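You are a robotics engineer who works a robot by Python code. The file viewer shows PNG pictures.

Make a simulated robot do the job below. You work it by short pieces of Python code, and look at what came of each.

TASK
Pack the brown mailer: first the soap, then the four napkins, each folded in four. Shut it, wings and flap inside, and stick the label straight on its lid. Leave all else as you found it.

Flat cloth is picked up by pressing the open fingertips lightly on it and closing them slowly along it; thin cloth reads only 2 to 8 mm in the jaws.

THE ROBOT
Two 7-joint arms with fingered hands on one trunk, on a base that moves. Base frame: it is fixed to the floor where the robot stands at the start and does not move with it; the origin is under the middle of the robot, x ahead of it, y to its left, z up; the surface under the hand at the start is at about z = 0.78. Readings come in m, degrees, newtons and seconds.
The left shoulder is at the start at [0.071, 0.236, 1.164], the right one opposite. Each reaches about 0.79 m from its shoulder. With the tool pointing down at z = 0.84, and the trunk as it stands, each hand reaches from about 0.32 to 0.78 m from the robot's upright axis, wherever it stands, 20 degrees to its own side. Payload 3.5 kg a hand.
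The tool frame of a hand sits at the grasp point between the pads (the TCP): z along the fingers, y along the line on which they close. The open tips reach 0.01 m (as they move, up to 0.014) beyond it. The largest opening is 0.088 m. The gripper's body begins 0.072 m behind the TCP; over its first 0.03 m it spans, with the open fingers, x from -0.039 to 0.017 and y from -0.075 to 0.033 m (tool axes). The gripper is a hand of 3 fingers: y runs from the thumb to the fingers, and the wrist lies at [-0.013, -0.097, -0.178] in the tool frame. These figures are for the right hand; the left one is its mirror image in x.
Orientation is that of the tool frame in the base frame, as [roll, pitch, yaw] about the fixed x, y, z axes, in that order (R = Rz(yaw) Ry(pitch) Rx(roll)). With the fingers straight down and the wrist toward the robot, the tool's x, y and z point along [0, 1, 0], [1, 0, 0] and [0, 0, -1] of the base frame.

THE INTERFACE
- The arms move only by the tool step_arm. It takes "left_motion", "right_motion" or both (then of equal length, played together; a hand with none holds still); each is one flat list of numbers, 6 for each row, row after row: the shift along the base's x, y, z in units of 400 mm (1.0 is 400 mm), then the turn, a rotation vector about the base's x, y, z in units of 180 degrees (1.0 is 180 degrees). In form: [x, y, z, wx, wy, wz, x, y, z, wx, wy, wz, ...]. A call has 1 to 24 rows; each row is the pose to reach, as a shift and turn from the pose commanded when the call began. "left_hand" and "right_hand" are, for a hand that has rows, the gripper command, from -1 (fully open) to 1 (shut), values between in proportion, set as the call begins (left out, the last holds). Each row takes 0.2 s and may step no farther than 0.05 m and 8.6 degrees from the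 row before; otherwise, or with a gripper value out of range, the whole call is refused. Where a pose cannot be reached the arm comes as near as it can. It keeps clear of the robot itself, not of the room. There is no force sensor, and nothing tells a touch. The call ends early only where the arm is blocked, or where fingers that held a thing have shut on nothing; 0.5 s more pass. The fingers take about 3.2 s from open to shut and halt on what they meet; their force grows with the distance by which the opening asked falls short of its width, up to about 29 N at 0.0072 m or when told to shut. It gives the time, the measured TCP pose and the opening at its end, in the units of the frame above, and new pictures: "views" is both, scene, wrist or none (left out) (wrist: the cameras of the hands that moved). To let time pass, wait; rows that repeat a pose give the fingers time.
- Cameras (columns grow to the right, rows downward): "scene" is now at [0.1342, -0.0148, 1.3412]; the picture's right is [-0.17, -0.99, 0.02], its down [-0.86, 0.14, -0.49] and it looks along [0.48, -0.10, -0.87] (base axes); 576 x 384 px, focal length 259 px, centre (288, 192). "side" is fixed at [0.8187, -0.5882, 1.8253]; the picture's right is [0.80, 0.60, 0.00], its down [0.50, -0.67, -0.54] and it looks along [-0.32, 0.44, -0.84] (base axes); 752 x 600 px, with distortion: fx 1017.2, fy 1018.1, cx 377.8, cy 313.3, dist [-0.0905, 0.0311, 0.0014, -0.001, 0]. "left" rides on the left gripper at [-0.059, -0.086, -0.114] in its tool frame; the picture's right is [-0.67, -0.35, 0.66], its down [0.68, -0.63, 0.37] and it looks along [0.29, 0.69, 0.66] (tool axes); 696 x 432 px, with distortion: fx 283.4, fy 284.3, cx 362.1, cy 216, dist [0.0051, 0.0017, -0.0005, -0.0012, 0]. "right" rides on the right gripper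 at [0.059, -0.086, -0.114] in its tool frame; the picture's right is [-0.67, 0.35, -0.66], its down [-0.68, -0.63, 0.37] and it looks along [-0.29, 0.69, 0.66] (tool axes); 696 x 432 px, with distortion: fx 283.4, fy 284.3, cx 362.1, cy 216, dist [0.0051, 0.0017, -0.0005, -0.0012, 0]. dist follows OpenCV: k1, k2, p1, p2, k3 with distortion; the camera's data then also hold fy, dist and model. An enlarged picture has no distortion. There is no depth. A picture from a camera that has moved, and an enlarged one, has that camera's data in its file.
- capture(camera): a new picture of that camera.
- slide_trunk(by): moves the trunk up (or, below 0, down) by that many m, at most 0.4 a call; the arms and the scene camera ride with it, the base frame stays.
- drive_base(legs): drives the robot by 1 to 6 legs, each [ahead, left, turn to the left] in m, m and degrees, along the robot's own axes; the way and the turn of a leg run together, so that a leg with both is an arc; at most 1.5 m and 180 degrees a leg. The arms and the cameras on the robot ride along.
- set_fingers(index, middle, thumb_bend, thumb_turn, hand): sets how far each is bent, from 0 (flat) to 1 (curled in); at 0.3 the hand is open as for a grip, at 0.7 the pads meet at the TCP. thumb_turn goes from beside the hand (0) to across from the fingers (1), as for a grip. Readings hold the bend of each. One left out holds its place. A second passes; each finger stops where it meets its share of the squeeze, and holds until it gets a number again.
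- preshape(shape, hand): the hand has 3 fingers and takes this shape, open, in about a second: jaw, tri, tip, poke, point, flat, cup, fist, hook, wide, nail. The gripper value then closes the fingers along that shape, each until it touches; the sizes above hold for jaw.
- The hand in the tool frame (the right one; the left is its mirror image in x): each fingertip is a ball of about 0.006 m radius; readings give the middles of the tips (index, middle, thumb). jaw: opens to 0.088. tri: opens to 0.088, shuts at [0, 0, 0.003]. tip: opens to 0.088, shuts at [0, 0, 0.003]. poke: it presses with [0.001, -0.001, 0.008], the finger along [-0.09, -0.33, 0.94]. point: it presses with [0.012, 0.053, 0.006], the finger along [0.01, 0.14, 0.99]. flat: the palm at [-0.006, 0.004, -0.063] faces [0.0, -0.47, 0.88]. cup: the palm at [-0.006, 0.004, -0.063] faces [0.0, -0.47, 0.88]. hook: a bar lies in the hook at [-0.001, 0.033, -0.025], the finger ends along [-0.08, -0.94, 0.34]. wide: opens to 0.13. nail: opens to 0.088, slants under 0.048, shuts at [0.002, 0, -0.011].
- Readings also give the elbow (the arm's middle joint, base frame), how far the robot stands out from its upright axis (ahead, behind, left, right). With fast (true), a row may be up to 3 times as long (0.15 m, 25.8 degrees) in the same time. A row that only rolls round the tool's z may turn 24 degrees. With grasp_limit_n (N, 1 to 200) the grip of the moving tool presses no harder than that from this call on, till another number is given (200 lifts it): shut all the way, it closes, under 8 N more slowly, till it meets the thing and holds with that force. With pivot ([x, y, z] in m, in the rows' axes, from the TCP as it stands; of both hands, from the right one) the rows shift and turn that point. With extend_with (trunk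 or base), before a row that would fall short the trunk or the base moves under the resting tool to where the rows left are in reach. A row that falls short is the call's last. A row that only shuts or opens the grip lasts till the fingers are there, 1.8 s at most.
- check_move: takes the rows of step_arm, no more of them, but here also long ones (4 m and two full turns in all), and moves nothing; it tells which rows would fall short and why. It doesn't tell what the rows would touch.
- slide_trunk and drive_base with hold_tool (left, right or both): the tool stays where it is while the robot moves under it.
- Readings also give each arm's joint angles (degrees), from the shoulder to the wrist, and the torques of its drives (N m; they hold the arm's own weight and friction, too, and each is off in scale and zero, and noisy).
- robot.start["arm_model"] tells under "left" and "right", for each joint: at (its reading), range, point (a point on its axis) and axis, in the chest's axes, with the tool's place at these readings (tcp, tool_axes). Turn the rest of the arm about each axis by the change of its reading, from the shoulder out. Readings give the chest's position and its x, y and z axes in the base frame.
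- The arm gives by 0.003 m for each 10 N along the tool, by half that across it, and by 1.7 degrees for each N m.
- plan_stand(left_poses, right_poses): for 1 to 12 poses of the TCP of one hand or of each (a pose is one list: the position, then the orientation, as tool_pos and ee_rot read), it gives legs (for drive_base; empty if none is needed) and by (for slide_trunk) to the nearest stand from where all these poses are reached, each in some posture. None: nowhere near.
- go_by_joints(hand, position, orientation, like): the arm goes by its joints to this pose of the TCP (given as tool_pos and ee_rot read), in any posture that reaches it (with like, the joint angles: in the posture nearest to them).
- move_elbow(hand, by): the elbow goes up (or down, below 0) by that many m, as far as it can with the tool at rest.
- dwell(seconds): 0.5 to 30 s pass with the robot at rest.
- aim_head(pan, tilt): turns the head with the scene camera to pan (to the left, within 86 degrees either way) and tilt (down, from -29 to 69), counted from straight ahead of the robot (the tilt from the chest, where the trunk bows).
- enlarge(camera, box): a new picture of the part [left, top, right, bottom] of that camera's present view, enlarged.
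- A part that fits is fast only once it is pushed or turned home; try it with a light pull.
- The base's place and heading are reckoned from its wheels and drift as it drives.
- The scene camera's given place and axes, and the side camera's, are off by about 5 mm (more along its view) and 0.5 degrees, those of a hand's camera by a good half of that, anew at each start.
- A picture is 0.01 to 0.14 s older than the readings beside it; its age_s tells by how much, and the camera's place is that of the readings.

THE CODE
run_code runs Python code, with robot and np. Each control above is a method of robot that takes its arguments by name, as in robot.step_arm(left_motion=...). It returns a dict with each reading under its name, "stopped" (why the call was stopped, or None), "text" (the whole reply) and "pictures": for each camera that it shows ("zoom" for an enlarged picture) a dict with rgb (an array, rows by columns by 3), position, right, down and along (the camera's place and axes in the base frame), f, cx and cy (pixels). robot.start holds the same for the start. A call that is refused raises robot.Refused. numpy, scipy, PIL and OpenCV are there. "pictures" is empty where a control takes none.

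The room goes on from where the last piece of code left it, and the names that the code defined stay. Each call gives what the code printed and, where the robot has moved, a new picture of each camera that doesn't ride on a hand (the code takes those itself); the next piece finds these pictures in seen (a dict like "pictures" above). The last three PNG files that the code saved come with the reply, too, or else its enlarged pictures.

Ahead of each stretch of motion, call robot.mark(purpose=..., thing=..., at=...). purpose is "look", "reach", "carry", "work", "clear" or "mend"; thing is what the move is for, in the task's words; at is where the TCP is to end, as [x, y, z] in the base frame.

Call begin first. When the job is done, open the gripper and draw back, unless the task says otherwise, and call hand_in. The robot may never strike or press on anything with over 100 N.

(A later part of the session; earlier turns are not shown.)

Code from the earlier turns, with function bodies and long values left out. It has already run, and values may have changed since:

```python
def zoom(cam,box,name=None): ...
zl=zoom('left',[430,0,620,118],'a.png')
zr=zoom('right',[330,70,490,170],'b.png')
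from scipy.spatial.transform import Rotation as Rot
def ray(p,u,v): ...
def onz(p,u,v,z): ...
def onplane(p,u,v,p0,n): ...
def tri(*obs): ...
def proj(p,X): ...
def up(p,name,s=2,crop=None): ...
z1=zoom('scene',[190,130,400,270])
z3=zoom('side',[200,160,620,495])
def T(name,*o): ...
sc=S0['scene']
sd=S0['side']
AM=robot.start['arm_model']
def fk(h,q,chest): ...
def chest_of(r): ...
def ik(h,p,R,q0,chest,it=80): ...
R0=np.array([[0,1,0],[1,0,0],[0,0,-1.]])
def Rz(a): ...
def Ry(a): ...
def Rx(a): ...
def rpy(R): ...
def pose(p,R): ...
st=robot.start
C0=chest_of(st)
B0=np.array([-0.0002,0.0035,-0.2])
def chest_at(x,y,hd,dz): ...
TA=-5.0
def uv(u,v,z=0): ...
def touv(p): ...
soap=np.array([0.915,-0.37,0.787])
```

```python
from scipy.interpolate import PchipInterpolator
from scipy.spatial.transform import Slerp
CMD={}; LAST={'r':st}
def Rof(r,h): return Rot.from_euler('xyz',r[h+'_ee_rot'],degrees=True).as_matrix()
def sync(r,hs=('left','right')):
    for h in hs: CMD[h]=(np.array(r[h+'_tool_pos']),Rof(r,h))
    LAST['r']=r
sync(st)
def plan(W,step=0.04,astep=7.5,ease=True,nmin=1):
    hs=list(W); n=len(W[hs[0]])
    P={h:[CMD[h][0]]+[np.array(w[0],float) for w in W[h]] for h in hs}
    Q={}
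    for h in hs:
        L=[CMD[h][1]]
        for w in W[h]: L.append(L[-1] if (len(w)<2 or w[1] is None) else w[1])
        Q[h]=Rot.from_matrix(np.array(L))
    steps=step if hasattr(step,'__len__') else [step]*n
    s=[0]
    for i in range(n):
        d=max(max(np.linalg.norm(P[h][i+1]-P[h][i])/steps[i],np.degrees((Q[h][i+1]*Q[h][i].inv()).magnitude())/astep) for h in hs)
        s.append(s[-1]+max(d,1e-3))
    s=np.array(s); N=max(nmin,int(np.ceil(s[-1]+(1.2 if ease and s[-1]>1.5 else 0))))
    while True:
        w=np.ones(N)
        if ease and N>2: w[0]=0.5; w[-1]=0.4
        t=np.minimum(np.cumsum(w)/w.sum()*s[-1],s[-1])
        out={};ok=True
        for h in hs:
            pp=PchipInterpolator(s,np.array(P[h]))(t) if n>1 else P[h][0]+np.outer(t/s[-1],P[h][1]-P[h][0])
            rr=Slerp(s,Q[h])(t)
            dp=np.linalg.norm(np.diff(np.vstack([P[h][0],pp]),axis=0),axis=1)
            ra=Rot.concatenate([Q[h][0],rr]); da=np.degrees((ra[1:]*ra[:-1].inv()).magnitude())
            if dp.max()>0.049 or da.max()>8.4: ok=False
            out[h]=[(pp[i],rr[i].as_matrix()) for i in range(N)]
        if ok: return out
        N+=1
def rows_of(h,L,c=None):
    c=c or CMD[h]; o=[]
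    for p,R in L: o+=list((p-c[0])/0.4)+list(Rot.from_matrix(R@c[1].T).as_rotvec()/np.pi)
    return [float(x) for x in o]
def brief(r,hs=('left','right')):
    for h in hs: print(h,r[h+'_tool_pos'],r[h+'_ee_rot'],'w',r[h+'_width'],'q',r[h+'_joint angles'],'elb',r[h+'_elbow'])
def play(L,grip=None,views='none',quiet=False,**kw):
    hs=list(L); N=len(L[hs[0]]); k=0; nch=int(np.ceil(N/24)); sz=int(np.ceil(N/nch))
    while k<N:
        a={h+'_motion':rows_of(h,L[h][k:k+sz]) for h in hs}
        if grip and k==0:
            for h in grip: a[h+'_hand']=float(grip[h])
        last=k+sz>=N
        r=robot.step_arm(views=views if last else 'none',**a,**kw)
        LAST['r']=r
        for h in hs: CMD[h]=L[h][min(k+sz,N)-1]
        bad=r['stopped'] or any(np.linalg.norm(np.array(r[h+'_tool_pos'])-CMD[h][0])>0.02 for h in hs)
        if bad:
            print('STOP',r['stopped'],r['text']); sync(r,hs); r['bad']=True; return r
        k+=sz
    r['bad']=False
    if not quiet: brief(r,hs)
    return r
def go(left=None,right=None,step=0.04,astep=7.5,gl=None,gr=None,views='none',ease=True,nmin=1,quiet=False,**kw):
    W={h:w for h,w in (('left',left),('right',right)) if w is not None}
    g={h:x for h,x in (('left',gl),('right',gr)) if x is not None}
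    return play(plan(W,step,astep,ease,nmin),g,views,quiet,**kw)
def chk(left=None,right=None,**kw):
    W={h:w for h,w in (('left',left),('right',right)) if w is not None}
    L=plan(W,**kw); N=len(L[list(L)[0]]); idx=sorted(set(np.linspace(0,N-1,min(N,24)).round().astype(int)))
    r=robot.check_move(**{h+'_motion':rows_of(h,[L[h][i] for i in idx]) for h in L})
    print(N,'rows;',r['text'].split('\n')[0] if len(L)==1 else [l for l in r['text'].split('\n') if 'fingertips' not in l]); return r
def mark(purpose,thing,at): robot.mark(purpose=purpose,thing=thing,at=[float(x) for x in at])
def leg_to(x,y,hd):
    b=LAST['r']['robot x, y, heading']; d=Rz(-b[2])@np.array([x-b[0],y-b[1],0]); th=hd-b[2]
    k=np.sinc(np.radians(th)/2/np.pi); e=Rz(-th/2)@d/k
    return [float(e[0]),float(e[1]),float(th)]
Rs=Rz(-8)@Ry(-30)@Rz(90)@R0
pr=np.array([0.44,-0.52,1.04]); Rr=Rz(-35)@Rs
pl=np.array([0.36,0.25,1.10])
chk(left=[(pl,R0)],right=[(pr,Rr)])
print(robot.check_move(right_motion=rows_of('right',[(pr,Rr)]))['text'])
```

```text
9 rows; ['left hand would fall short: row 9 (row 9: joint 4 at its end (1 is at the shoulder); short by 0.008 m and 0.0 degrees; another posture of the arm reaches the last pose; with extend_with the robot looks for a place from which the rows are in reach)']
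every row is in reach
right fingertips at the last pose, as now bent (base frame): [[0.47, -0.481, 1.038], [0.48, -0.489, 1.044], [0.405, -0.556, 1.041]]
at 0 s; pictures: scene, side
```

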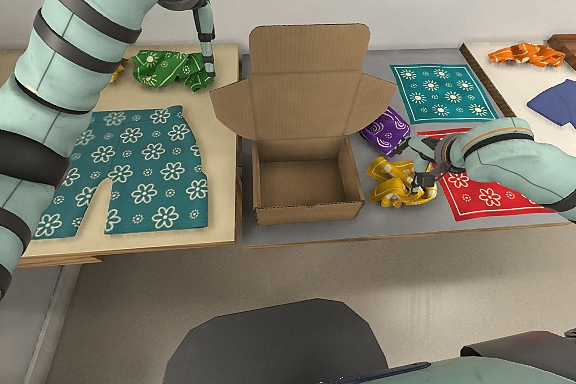

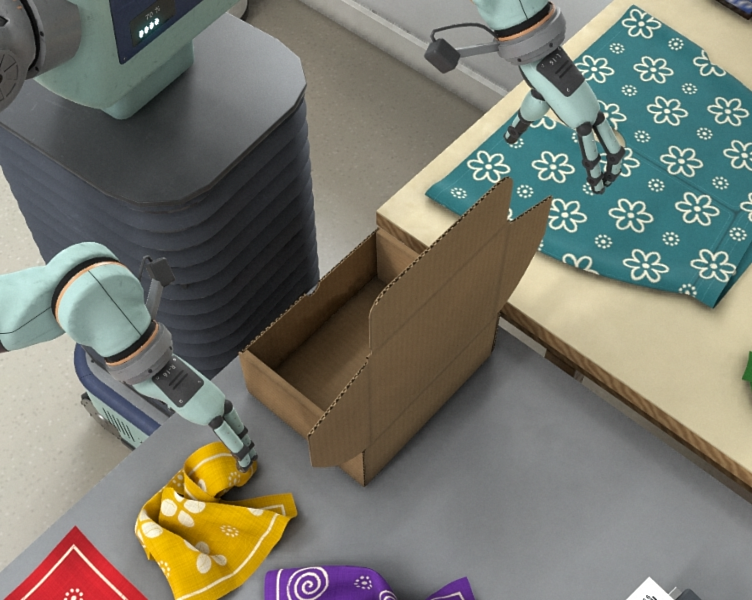

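```python
pl=np.array([0.39,0.28,1.06]); Rl=Rz(-25)@R0
c=chk(left=[(pl,Rl)],right=[(pr,Rr)])
if 'fall short' not in c['text']:
    mark('reach','soap',[0.72,-0.44,0.92])
    r=go(left=[(pl,Rl)],right=[(pr,Rr)])
    S1={'scene':robot.capture(camera='scene')['pictures']['scene']}
    z4=zoom('scene',[340,30,576,240]); up(z4,'a.png',2)
    print(r['chest position'],r['chest axes'])
```

```text
9 rows; ['every row is in reach']
left [0.3888, 0.2814, 1.0612] [-179.9, -0.2, 65.2] w 0.0876 q [31.4, 58.2, 14.8, 135.6, 124.1, -132.5, 72.6] elb [0.184, 0.485, 1.028]
right [0.4392, -0.519, 1.0416] [179.8, 30.0, 136.7] w 0.0876 q [-13.3, 81.6, 35.7, 105.2, 111.9, -70.9, -31.0] elb [0.037, -0.541, 1.124]
[0.0118, -0.0007, 1.1554] [[0.9911, 0.0001, -0.1333], [-0.0001, 1.0, 0.0006], [0.1333, -0.0006, 0.9911]]
at 3 s; pictures: scene, side, a.png
```

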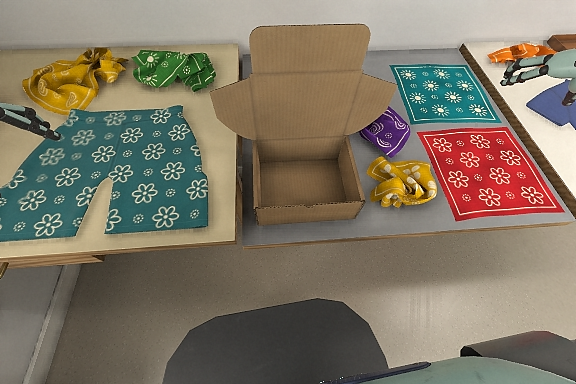

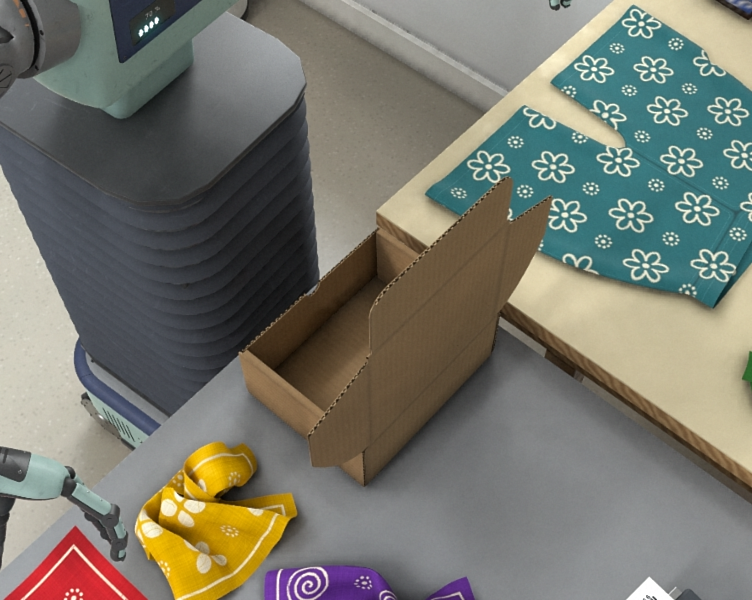

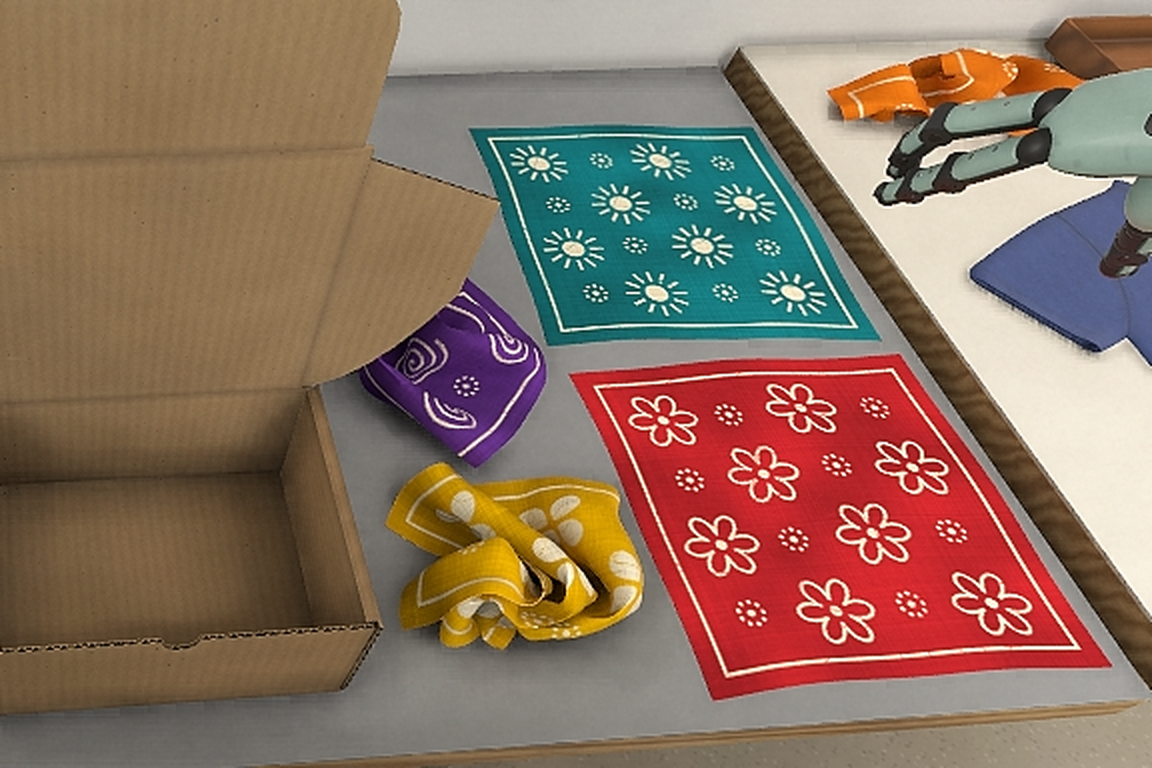

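```python
def cap(c): return robot.capture(camera=c)['pictures'][c]
rc1=cap('right'); up(rc1,'a.png',1.5)
b=uv(0.08,-0.26); lg=leg_to(b[0],b[1],35); print(b,lg)
r=robot.drive_base(legs=[lg]); print(r['text']); sync(r)
if not r['stopped']:
    r=robot.slide_trunk(by=-0.12); print(r['text']); sync(r)
rc2=cap('right'); up(rc2,'b.png',1.5)
```

```text
[ 0.057 -0.266  0.   ] [-0.02638337170966518, -0.2786284387614812, 35.2]
time_s: 5.5
left_tool_pos: [0.2191, 0.1811, 1.0619]
left_ee_rot: [-180.0, 0.1, 100.0]
left_width: 0.0876
left_shape: jaw
left_bend: [0.3, 0.3, 0.3, 0.97]
left_fingertips: [[-0.0049, 0.0495, 0.0019], [0.0097, 0.0497, 0.0024], [-0.0004, -0.0495, 0.0015]]
left_joint angles: [31.3, 58.2, 15.1, 135.5, 124.3, -132.4, 72.5]
left_joint torques: [6.93, 6.41, 4.04, 0.04, -0.06, 0.08, -0.02]
left_elbow: [-0.066, 0.233, 1.028]
right_tool_pos: [0.7175, -0.4474, 1.0414]
right_ee_rot: [179.8, 30.0, 171.5]
right_width: 0.0876
right_shape: jaw
right_bend: [0.3, 0.3, 0.3, 0.97]
right_fingertips: [[0.0049, 0.0496, 0.0016], [-0.0095, 0.0509, 0.0034], [0.0004, -0.0498, 0.0012]]
right_joint angles: [-13.4, 81.6, 35.8, 105.2, 111.9, -71.0, -30.9]
right_joint torques: [4.19, 10.68, 5.89, 0.94, 0.14, 0.39, 0.05]
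right_elbow: [0.4, -0.694, 1.124]
trunk travel left (down, up): [-0.232, 0.222]
robot x, y, heading: [0.0605, -0.2692, 34.8]
stands out: [0.49, 0.23, 0.56, 0.61]
chest position: [0.0711, -0.2657, 1.1554]
chest axes: [[0.8135, 0.5661, -0.1333], [-0.571, 0.8209, 0.0015], [0.1102, 0.0749, 0.9911]]
head pan, tilt: [-9.8, 53.0]
time_s: 7.5
left_tool_pos: [0.2172, 0.1812, 0.9427]
left_ee_rot: [179.9, 0.4, 100.0]
left_width: 0.0876
left_shape: jaw
left_bend: [0.3, 0.3, 0.3, 0.97]
left_fingertips: [[-0.0049, 0.0495, 0.0019], [0.0097, 0.0497, 0.0024], [-0.0004, -0.0495, 0.0015]]
left_joint angles: [0.6, 90.2, 45.2, 141.3, 120.6, -88.7, 56.1]
left_joint torques: [2.99, 7.19, 4.92, -1.66, -0.13, 0.3, -0.03]
left_elbow: [-0.145, 0.245, 1.027]
right_tool_pos: [0.7156, -0.4474, 0.9236]
right_ee_rot: [179.8, 30.0, 171.6]
right_width: 0.0876
right_shape: jaw
right_bend: [0.3, 0.3, 0.3, 0.97]
right_fingertips: [[0.0049, 0.0496, 0.0016], [-0.0095, 0.0509, 0.0034], [0.0004, -0.0498, 0.0012]]
right_joint angles: [-19.3, 74.7, 57.4, 112.5, 116.5, -78.9, -28.6]
right_joint torques: [1.84, 9.16, 5.6, 0.58, 0.07, 0.47, 0.0]
right_elbow: [0.405, -0.685, 0.975]
trunk travel left (down, up): [-0.112, 0.342]
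robot x, y, heading: [0.0605, -0.2692, 34.8]
stands out: [0.49, 0.24, 0.61, 0.61]
chest position: [0.1123, -0.2355, 1.0241]
chest axes: [[0.7821, 0.5442, -0.3035], [-0.571, 0.8209, 0.0004], [0.2494, 0.173, 0.9528]]
head pan, tilt: [-9.8, 53.0]
at 7 s; pictures: scene, side, a.png, b.png
```

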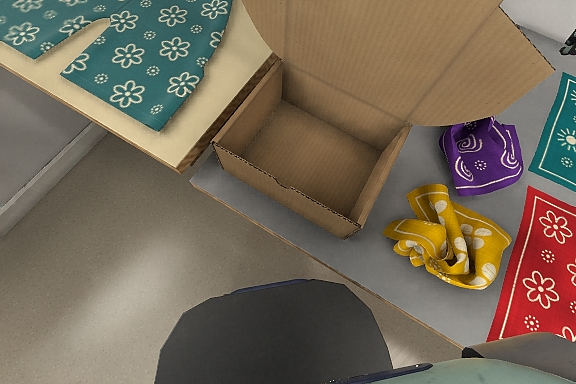

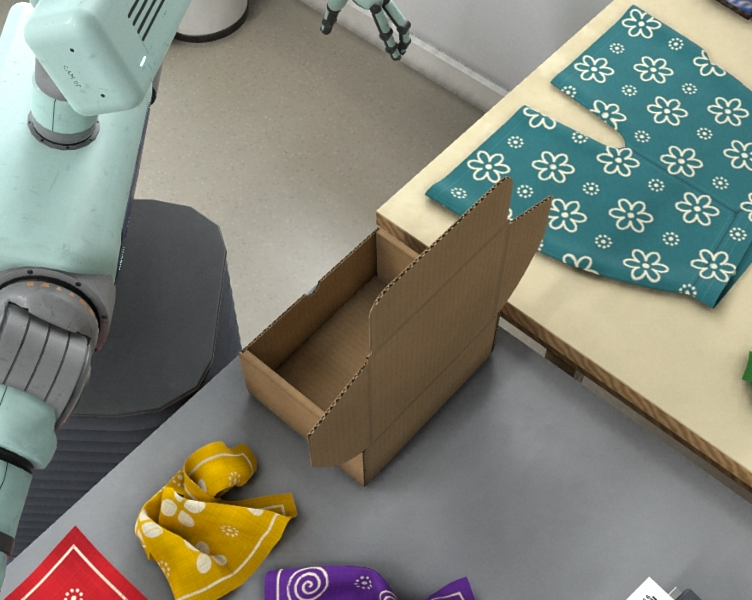

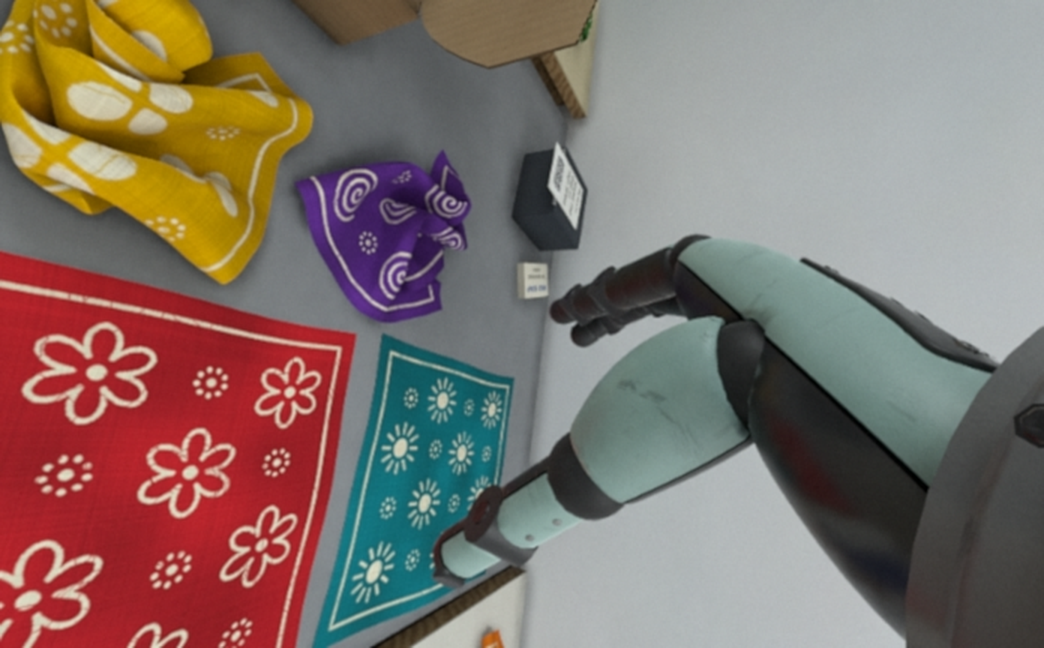

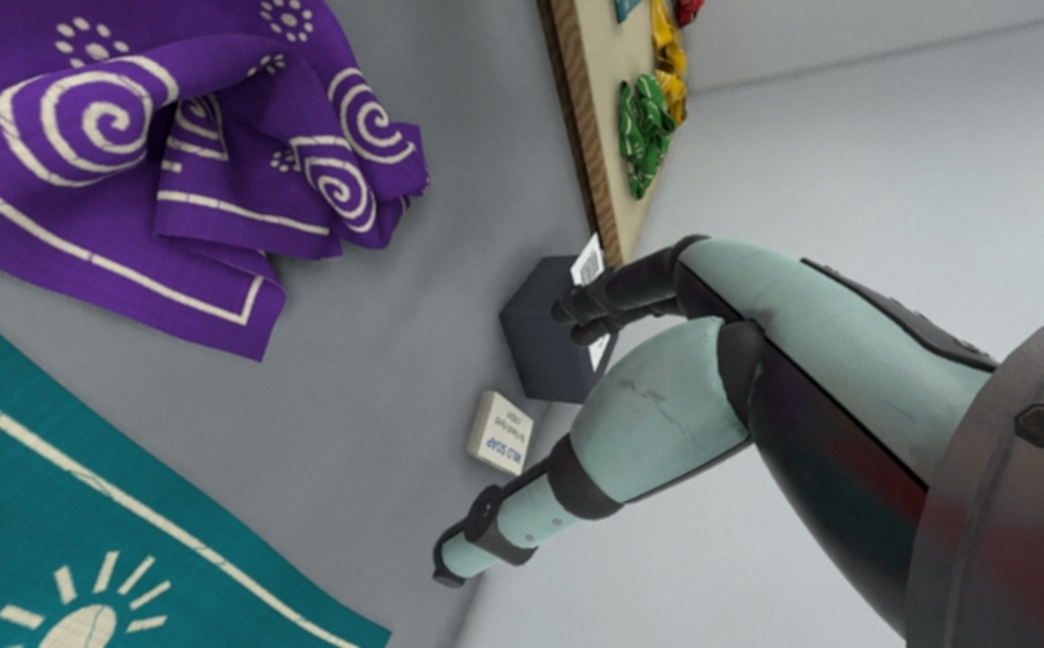

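```python
zq=zoom('right',[270,240,400,321],'a.png')
up(rc1,'b.png',10,crop=[320,85,410,210])
print(zq['position'])
```

```text
[ 0.5961 -0.5162  0.9931]
at 7 s; pictures: a.png, b.png
```

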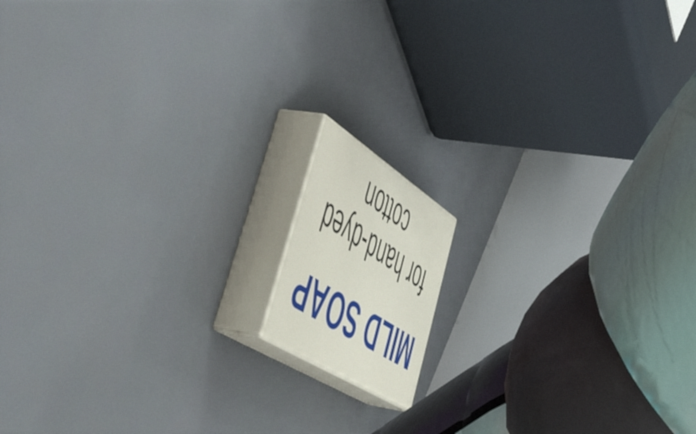

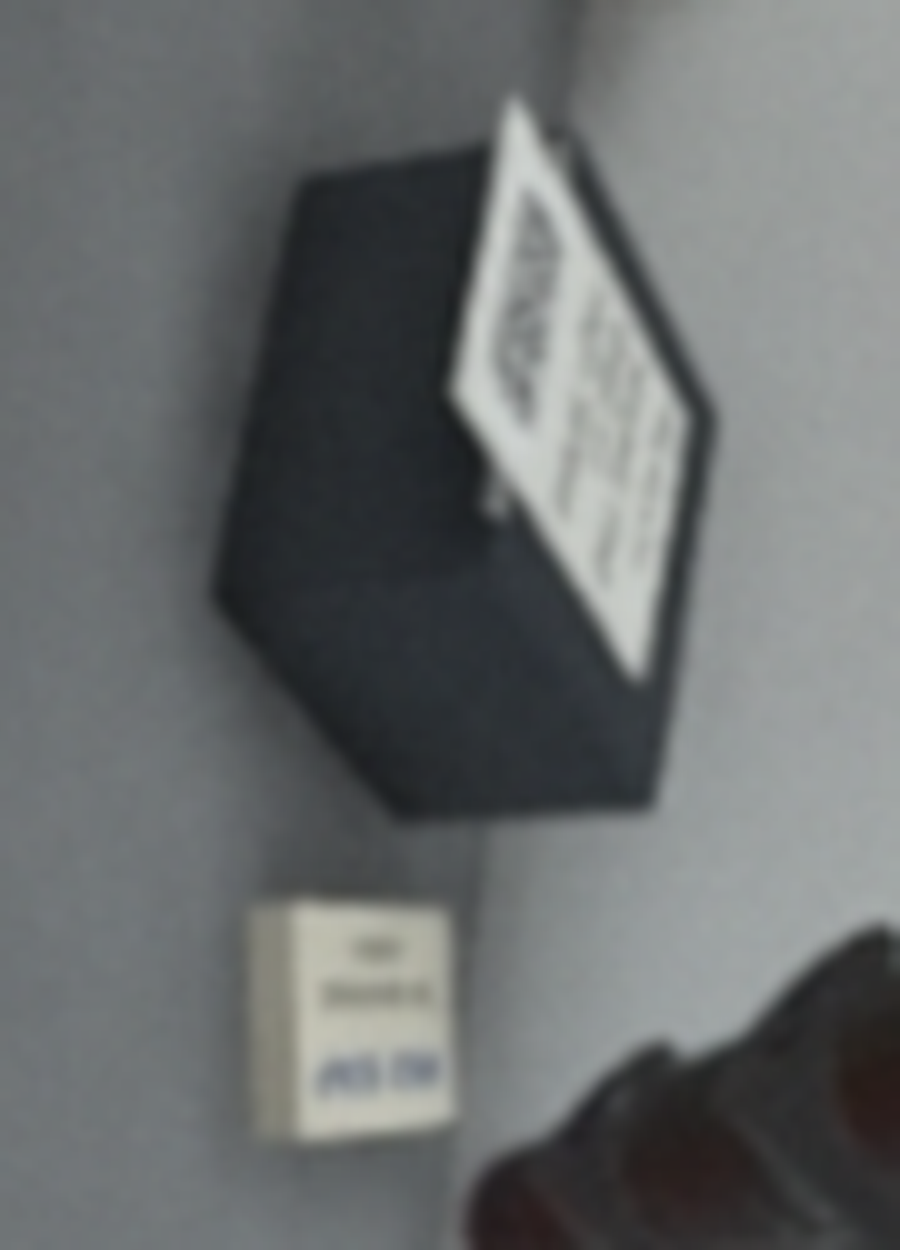

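```python
f=lambda u,v:(rc1,320+(u+.5)/10-.5,85+(v+.5)/10-.5)
T('soap NL top',(zl,533,38),f(293,900))
T('soap NL top',(zl,533,38),(zq,324,114))
T('soap NL bot',(zl,533,65),(zq,279,110))
T('soap NR top',(zr,465,217),(zq,260,340))
T('soap NR bot',(zr,445,233),(zq,214,329))
T('label NL',(zl,245,289),f(512,92))
T('label NR',(zl,431,139),f(448,393))
T('label FR',(zl,275,41),f(638,686))
T('label FL',(zl,124,177),f(690,413))
for zt in [0.790,0.795]:
    print(zt,[onz(zq,u,v,zt) for u,v in [(324,114),(260,340),(411,408),(457,218)]])
print([onz(zq,u,v,0.776) for u,v in [(279,110),(214,329),(433,137)]])
print([onz(*f(u,v),0.776) for u,v in [(300,180),(212,595),(398,825)]])
sc2=seen['scene']
zb=zoom('scene',[190,40,490,240]); up(zb,'a.png',2)
```

```text
soap NL top [ 0.8701 -0.3404  0.7987] [0.0012, 0.0012]
soap NL top [ 0.8763 -0.3449  0.7951] [0.0008, 0.0008]
soap NL bot [ 0.8781 -0.3443  0.781 ] [0.0005, 0.0005]
soap NR top [ 0.8957 -0.3966  0.7935] [0.0011, 0.0011]
soap NR bot [ 0.8932 -0.3969  0.7821] [0.0013, 0.0013]
label NL [ 0.8262 -0.1755  0.8594] [0.0009, 0.0009]
label NR [ 0.8117 -0.2501  0.8578] [0.0016, 0.0016]
label FR [ 0.9241 -0.2743  0.8591] [0.0009, 0.0009]
label FL [ 0.9378 -0.1988  0.8614] [0.0001, 0.0001]
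0.79 [array([ 0.885 , -0.3401,  0.79  ]), array([ 0.8992, -0.3954,  0.79  ]), array([ 0.9842, -0.3731,  0.79  ]), array([ 0.9709, -0.3188,  0.79  ])]
0.795 [array([ 0.8779, -0.3444,  0.795 ]), array([ 0.8917, -0.3984,  0.795 ]), array([ 0.9746, -0.3766,  0.795 ]), array([ 0.9617, -0.3237,  0.795 ])]
[array([ 0.8857, -0.3399,  0.776 ]), array([ 0.8997, -0.3946,  0.776 ]), array([ 0.9639, -0.2961,  0.776 ])]
[array([ 0.8809, -0.1537,  0.776 ]), array([ 0.8568, -0.2691,  0.776 ]), array([ 0.9632, -0.2929,  0.776 ])]
at 7 s; pictures: a.png
```

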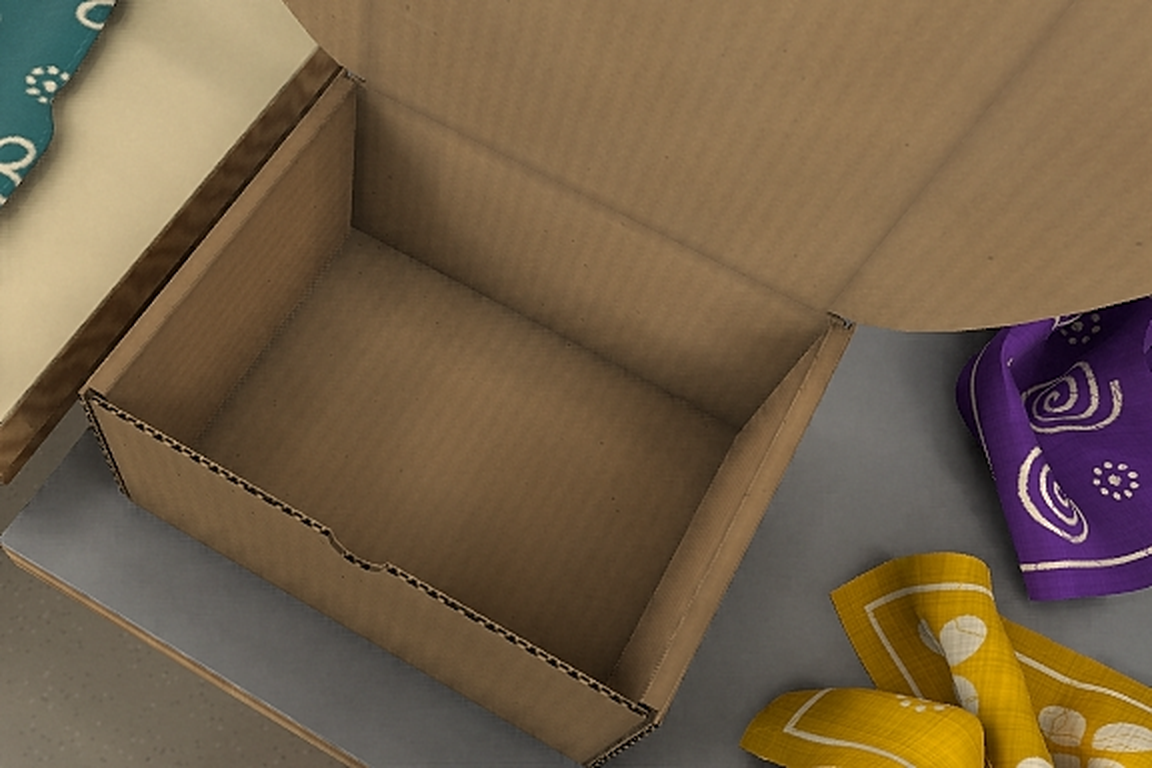

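```python
def gv(w): return float(np.clip(1-2*w/0.088,-1,1))
G=np.array([0.917,-0.3635,0.795])
for tilt in [10,15,20,25,30]:
    Rg=Rz(14)@Ry(-tilt)@Rz(90)@R0
    pre=G-0.05*Rg[:,2]
    c=chk(right=[(pre+[-0.05,-0.02,0.03],None),(pre,Rg),(G,Rg)])
    q,e=ik('right',G,Rg,LAST['r']['right_joint angles'],chest_of(LAST['r']),200); print(tilt,q.round(0),e,fk('right',q,chest_of(LAST['r']))[2][3:].round(3).tolist())
```

```text
11 rows; right hand would fall short: row 9, 10, 11 (row 9: the arm is stretched; short by 0.013 m and 7.0 degrees; no clear posture reaches the last pose from here; it does with the base 0.071 m ahead and -0.071 to the left; it does with the tool turned by [-15.0, -26.0, -4.0] degrees about the base axes; with extend_with the robot looks for a place from which the rows are in reach)
10 [  82.   59.   30.    4.   70. -107.  -81.] 0.038953752106039366 [[0.594, -0.433, 1.015], [0.683, -0.445, 0.982], [0.876, -0.47, 0.971], [0.879, -0.438, 0.927]]
11 rows; right hand would fall short: row 9, 10, 11 (row 9: the arm is stretched; short by 0.007 m and 3.0 degrees; the last pose is in reach with the trunk moved by -0.1 m; with extend_with the robot looks for a place from which the rows are in reach)
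15 [  82.   59.   27.    4.   75. -104.  -85.] 0.026318772926187197 [[0.594, -0.432, 1.014], [0.683, -0.445, 0.98], [0.876, -0.469, 0.969], [0.881, -0.435, 0.926]]
10 rows; right hand would fall short: row 9, 10 (row 9: the arm is stretched; short by 0.017 m and 0.0 degrees; the last pose is in reach with the trunk moved by -0.05 m; with extend_with the robot looks for a place from which the rows are in reach)
20 [  81.   59.   19.    5.   85. -102.  -89.] 0.014717513123732092 [[0.594, -0.43, 1.009], [0.683, -0.446, 0.976], [0.876, -0.469, 0.967], [0.883, -0.434, 0.925]]
10 rows; every row is in reach
25 [ 77.  62. -25.  11. 130. -94. -92.] 0.002332461623172651 [[0.592, -0.434, 0.992], [0.682, -0.462, 0.972], [0.875, -0.472, 0.962], [0.886, -0.436, 0.922]]
10 rows; every row is in reach
30 [ 63.  65. -13.  31. 125. -88. -88.] 9.317475719172712e-05 [[0.577, -0.479, 0.959], [0.671, -0.494, 0.947], [0.865, -0.476, 0.955], [0.878, -0.439, 0.917]]
at 7 s; pictures: scene, side
```

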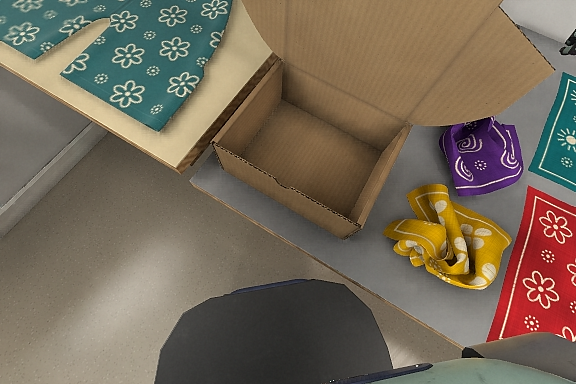

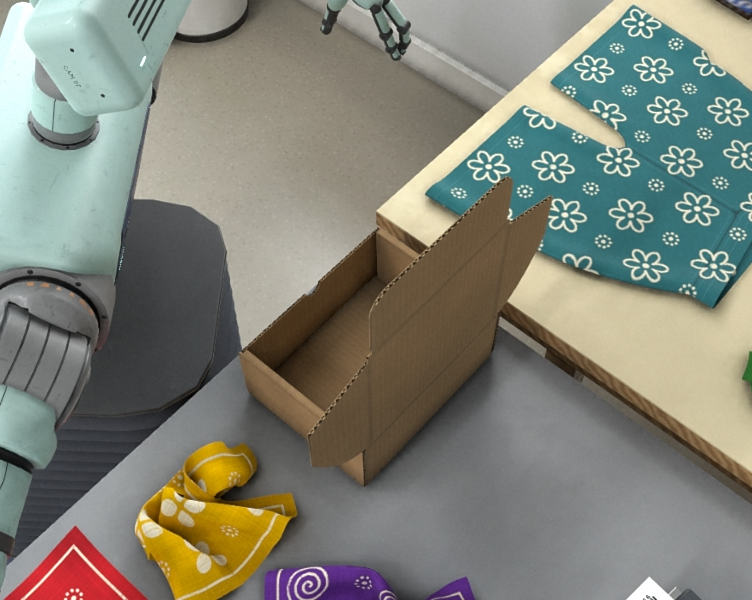

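```python
Rg=Rz(14)@Ry(-27)@Rz(90)@R0
G=np.array([0.910,-0.365,0.795]); pre=G-0.04*Rg[:,2]
mark('reach','soap',G)
r=go(right=[(pre+[-0.06,-0.025,0.03],Rz(8)@Ry(-29)@Rz(90)@R0),(pre,Rg)],gr=gv(0.076),step=[0.04,0.03])
print(r['right_fingertips'],r['right_joint torques'],r['chest position'])
rc3=cap('right'); up(rc3,'a.png',1.5)
zq2=zoom('right',[260,200,460,324+60]); up(zq2,'b.png',1.5)
def tips(r,h): return np.array(r[h+'_tool_pos'])+np.array(r[h+'_fingertips'])@Rof(r,h).T
print(tips(r,'right'),proj(zq2,tips(r,'right'))*1.5)
```

```text
right [0.8938, -0.3688, 0.8296] [-180.0, 27.0, -166.0] w 0.0763 q [54.8, 71.5, -9.2, 47.5, 128.3, -91.7, -74.1] elb [0.564, -0.521, 0.962]
[[0.005, 0.0437, 0.003], [-0.0092, 0.0433, 0.0034], [0.0006, -0.0456, 0.0032]] [9.54, 11.35, 3.89, 2.92, 0.37, 0.42, 0.04] [0.114, -0.2341, 1.0239]
[[ 0.8802 -0.3271  0.8247]
 [ 0.8928 -0.3244  0.8307]
 [ 0.9057 -0.4128  0.8265]] [[550.0166  49.1238]
 [598.8573 104.0138]
 [326.3266 536.0094]]
at 9 s; pictures: scene, side, a.png, b.png
```

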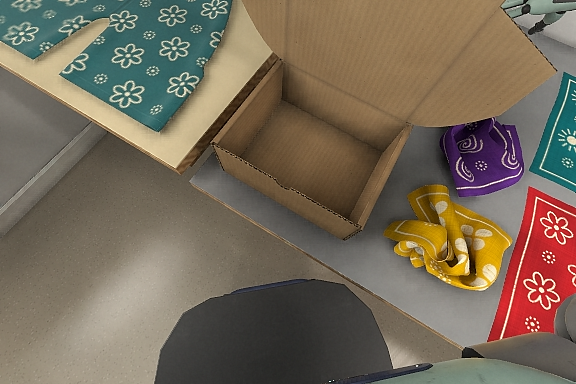

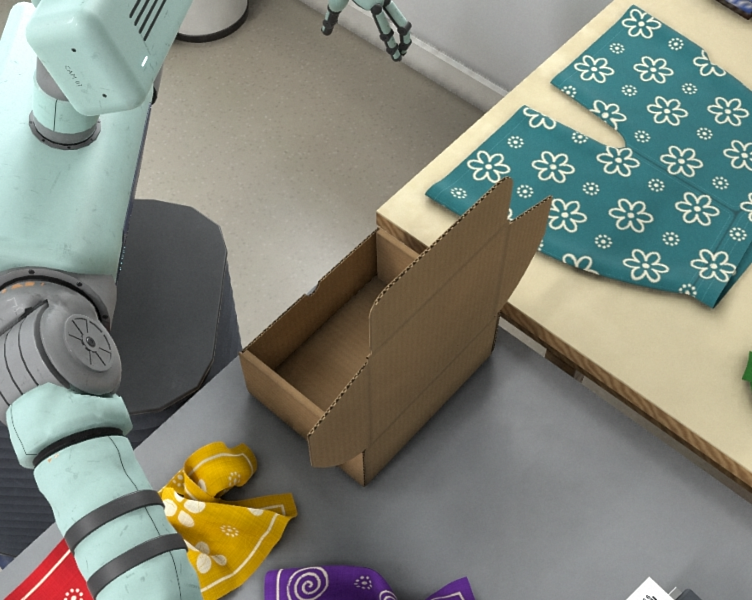

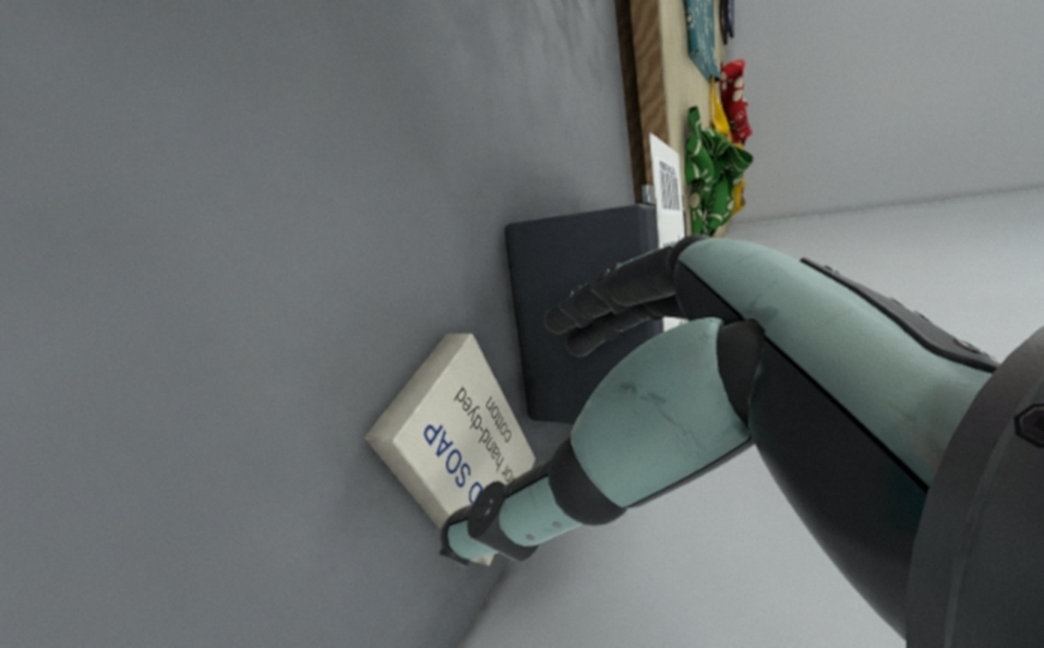

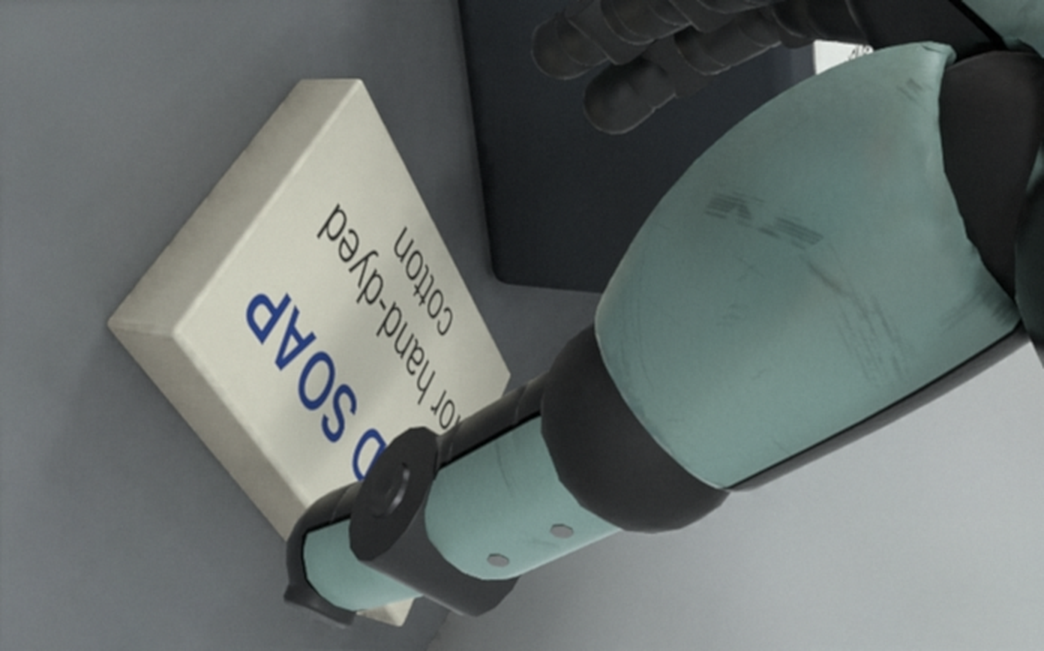

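```python
g=lambda u,v:(zq2,u/1.5,v/1.5)
T('NL top',g(360,79),(zq,324,114)); T('NL bot',g(302,80),(zq,279,110))
T('NR top',g(174,335),(zq,260,340)); T('NR bot',g(107,324),(zq,214,329))
T('FL top',g(510,374),(zq,457,218))
for z in [0.793,0.796]: print(z,[onz(*g(u,v),z) for u,v in [(360,79),(174,335),(510,374),(403,626)]])
for z in [0.778,0.781]: print(z,[onz(*g(u,v),z) for u,v in [(302,80),(107,324)]])
```

```text
NL top [ 0.8774 -0.3448  0.7952] [0.0001, 0.0001]
NL bot [ 0.8774 -0.345   0.7821] [0.0001, 0.0001]
NR top [ 0.8907 -0.3991  0.7954] [0.0004, 0.0004]
NR bot [ 0.8906 -0.3988  0.7821] [0.0007, 0.0007]
FL top [ 0.9635 -0.3228  0.794 ] [0.0, 0.0]
0.793 [array([ 0.8786, -0.3424,  0.793 ]), array([ 0.8922, -0.3978,  0.793 ]), array([ 0.9648, -0.3214,  0.793 ]), array([ 0.9787, -0.3766,  0.793 ])]
0.796 [array([ 0.8768, -0.3459,  0.796 ]), array([ 0.8901, -0.3999,  0.796 ]), array([ 0.9608, -0.3255,  0.796 ]), array([ 0.9743, -0.3792,  0.796 ])]
0.778 [array([ 0.8795, -0.3408,  0.778 ]), array([ 0.8929, -0.397 ,  0.778 ])]
0.781 [array([ 0.8779, -0.344 ,  0.781 ]), array([ 0.891 , -0.3989,  0.781 ])]
at 9 s; pictures: none, as the robot has not moved
```

```python
G=np.array([0.9115,-0.3647,0.7945])
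r=go(right=[(G,Rg)],step=0.015)
print(tips(r,'right'),r['right_joint torques'])
if not r['bad']:
    r=go(right=[(G,Rg)],gr=1,nmin=2,grasp_limit_n=10)
    print(tips(r,'right'),r['right_fingertips'],r['right_joint torques'],r['time_s'])
zq3=zoom('right',[260,200,460,384]); up(zq3,'b.png',1.5)
```

```text
right [0.9127, -0.3635, 0.7925] [-180.0, 27.0, -166.0] w 0.0763 q [62.6, 65.3, -11.0, 32.3, 123.8, -91.9, -83.7] elb [0.578, -0.481, 0.957]
[[ 0.8991 -0.3218  0.7876]
 [ 0.9117 -0.3191  0.7936]
 [ 0.9246 -0.4075  0.7894]] [10.54, 11.04, 2.76, 3.39, 0.35, 0.35, 0.07]
right [0.9127, -0.3637, 0.7927] [-179.9, 27.0, -166.1] w 0.0502 q [62.5, 65.3, -11.0, 32.5, 123.8, -91.8, -83.6] elb [0.578, -0.482, 0.957]
[[ 0.9028 -0.3359  0.7876]
 [ 0.9148 -0.3326  0.794 ]
 [ 0.9218 -0.3955  0.79  ]] [[0.0049, 0.0294, 0.0032], [-0.0091, 0.0297, 0.0031], [0.0002, -0.033, 0.003]] [11.19, 10.42, 2.84, 3.23, 0.4, 0.24, 0.05] 12.3
at 12 s; pictures: scene, side, b.png
```

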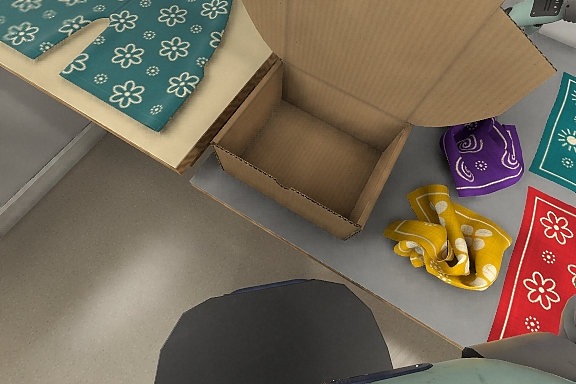

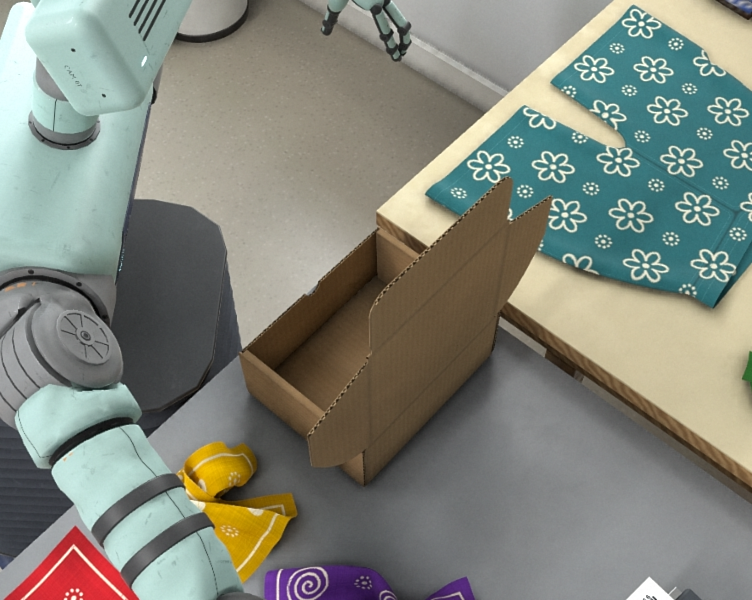

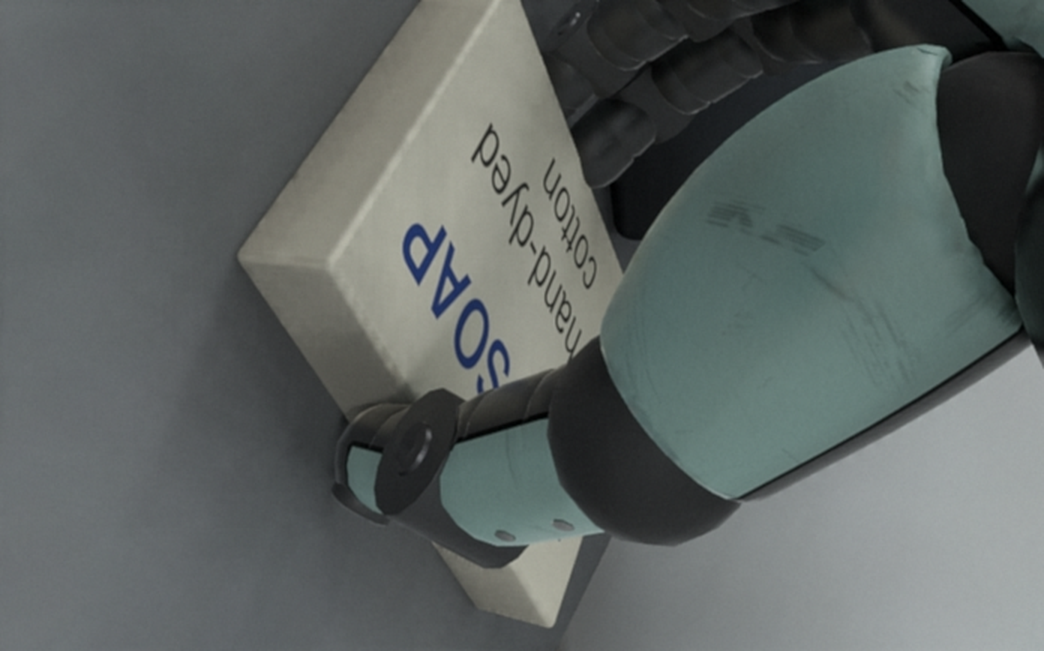

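```python
sync(LAST['r'])
b=LAST['r']['robot x, y, heading']
def rob(p,b=None):
    b=b or LAST['r']['robot x, y, heading']; return Rz(b[2])@np.array(p,float)+[b[0],b[1],0]
pl0,Rl0=CMD['left']; pl1=rob([0.33,0.42,0.943]); 
Rc=Rz(-5)@Ry(-27)@Rz(90)@R0
G=CMD['right'][0]
Wl=[(pl0,None),(pl0*0.6+pl1*0.4,None),(pl1,None)]
Wr=[(G+[-0.012,-0.003,0.03],None),(G+[-0.10,-0.04,0.08],None),([0.65,-0.46,0.88],Rc)]
c=chk(left=Wl,right=Wr,step=[0.015,0.035,0.04])
if 'fall short' not in c['text']:
    mark('carry','soap',[0.455,-0.115,0.80])
    r=go(left=Wl,right=Wr,step=[0.015,0.035,0.04])
    up(cap('right'),'a.png',1.5)
```

```text
11 rows; ['every row is in reach']
left [0.0917, 0.264, 0.9426] [180.0, 0.4, 100.0] w 0.0876 q [-12.9, 65.7, 69.1, 130.4, 139.3, -114.7, 35.4] elb [-0.209, 0.181, 0.932]
right [0.6511, -0.4605, 0.8801] [179.9, 27.3, 175.2] w 0.0499 q [-30.9, 64.6, 61.0, 123.1, 118.7, -75.5, -34.8] elb [0.343, -0.704, 0.961]
at 16 s; pictures: scene, side, a.png
```

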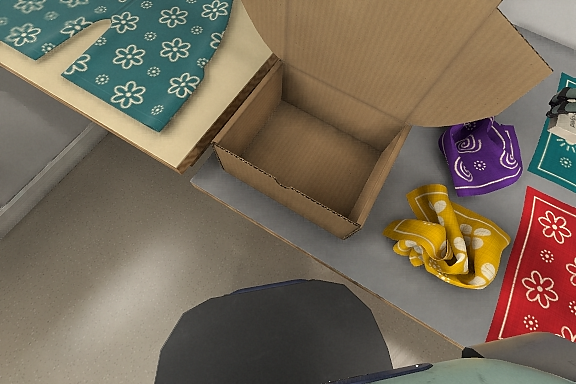

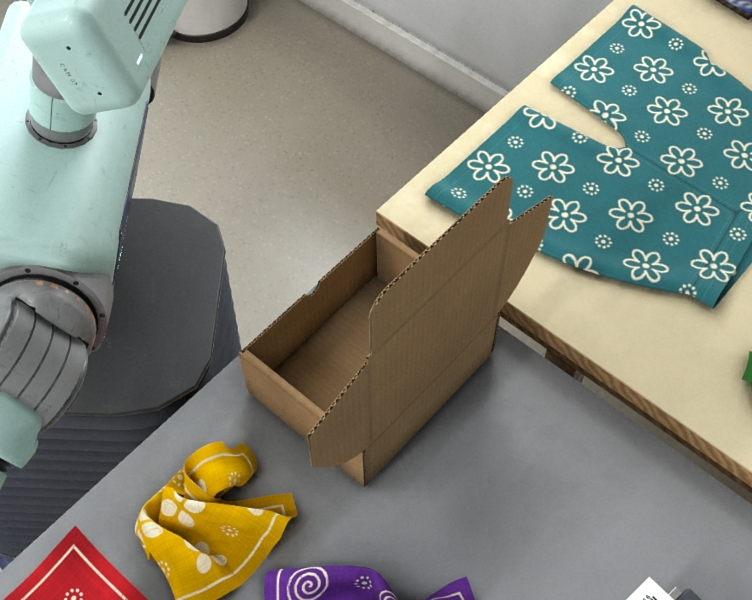

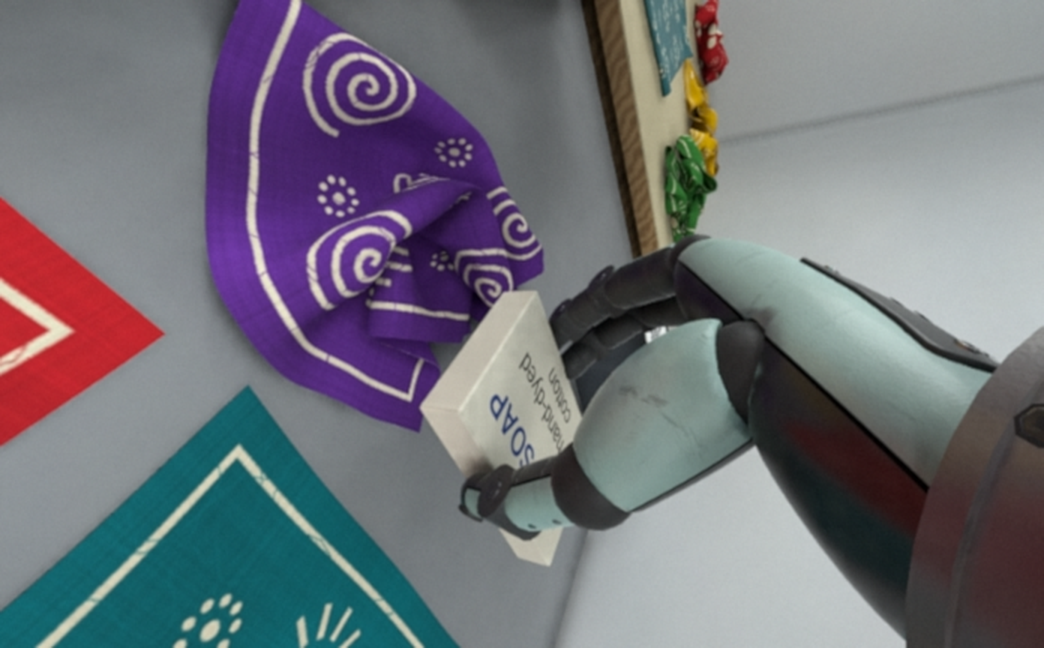

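```python
r=robot.slide_trunk(by=0.12); sync(r); print(r['stopped'],r['chest position'],r['chest axes'],r['trunk travel left (down, up)']); brief(r)
b=uv(0.02,-0.28); lg=leg_to(b[0],b[1],-5); print(lg)
r=robot.drive_base(legs=[lg],hold_tool='right'); sync(r); print(r['text'])
zq4=zoom('right',[260,200,460,384]); up(zq4,'b.png',1.5)
```

```text
None [0.07, -0.2646, 1.1546] [[0.8135, 0.566, -0.1337], [-0.5711, 0.8209, 0.0002], [0.1099, 0.0762, 0.991]] [-0.232, 0.222]
left [0.0922, 0.2642, 1.0619] [-179.8, 0.2, 100.1] w 0.0876 q [-31.8, 79.3, 58.9, 124.3, 126.8, -87.2, 20.6] elb [-0.257, 0.162, 1.14]
right [0.6507, -0.46, 0.9992] [180.0, 27.1, 175.3] w 0.0499 q [-28.6, 73.4, 44.7, 116.6, 113.1, -69.5, -34.4] elb [0.347, -0.719, 1.104]
[-0.06708680177036085, 0.005731243074790329, -39.8]
time_s: 24.0
left_tool_pos: [0.3629, 0.1097, 1.0625]
left_ee_rot: [-179.9, 0.2, 60.2]
left_width: 0.0876
left_shape: jaw
left_bend: [0.3, 0.3, 0.3, 0.97]
left_fingertips: [[-0.0049, 0.0495, 0.0019], [0.0097, 0.0497, 0.0024], [-0.0004, -0.0495, 0.0015]]
left_joint angles: [-32.0, 78.9, 59.3, 124.6, 126.8, -87.4, 20.6]
left_joint torques: [1.13, 6.82, 5.89, -0.51, 0.11, 0.36, -0.04]
left_elbow: [0.028, 0.254, 1.139]
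right_tool_pos: [0.651, -0.4603, 0.9999]
right_ee_rot: [179.9, 27.0, 175.0]
right_width: 0.0499
right_shape: jaw
right_bend: [0.49, 0.48, 0.46, 0.99]
right_fingertips: [[0.0049, 0.0286, 0.0029], [-0.0091, 0.0297, 0.0031], [0.0002, -0.033, 0.003]]
right_joint angles: [73.7, 38.3, -37.7, 64.8, 107.1, -78.6, -47.0]
right_joint torques: [16.31, 4.29, 4.96, 2.78, 0.2, 0.5, 0.05]
right_elbow: [0.31, -0.652, 1.097]
trunk travel left (down, up): [-0.232, 0.222]
robot x, y, heading: [-0.0051, -0.2806, -5.0]
stands out: [0.69, 0.25, 0.6, 0.42]
chest position: [0.0084, -0.2818, 1.1556]
chest axes: [[0.9871, -0.0878, -0.1338], [0.0885, 0.9961, -0.0009], [0.1333, -0.0109, 0.991]]
head pan, tilt: [-9.8, 53.0]
at 24 s; pictures: scene, side, b.png
```

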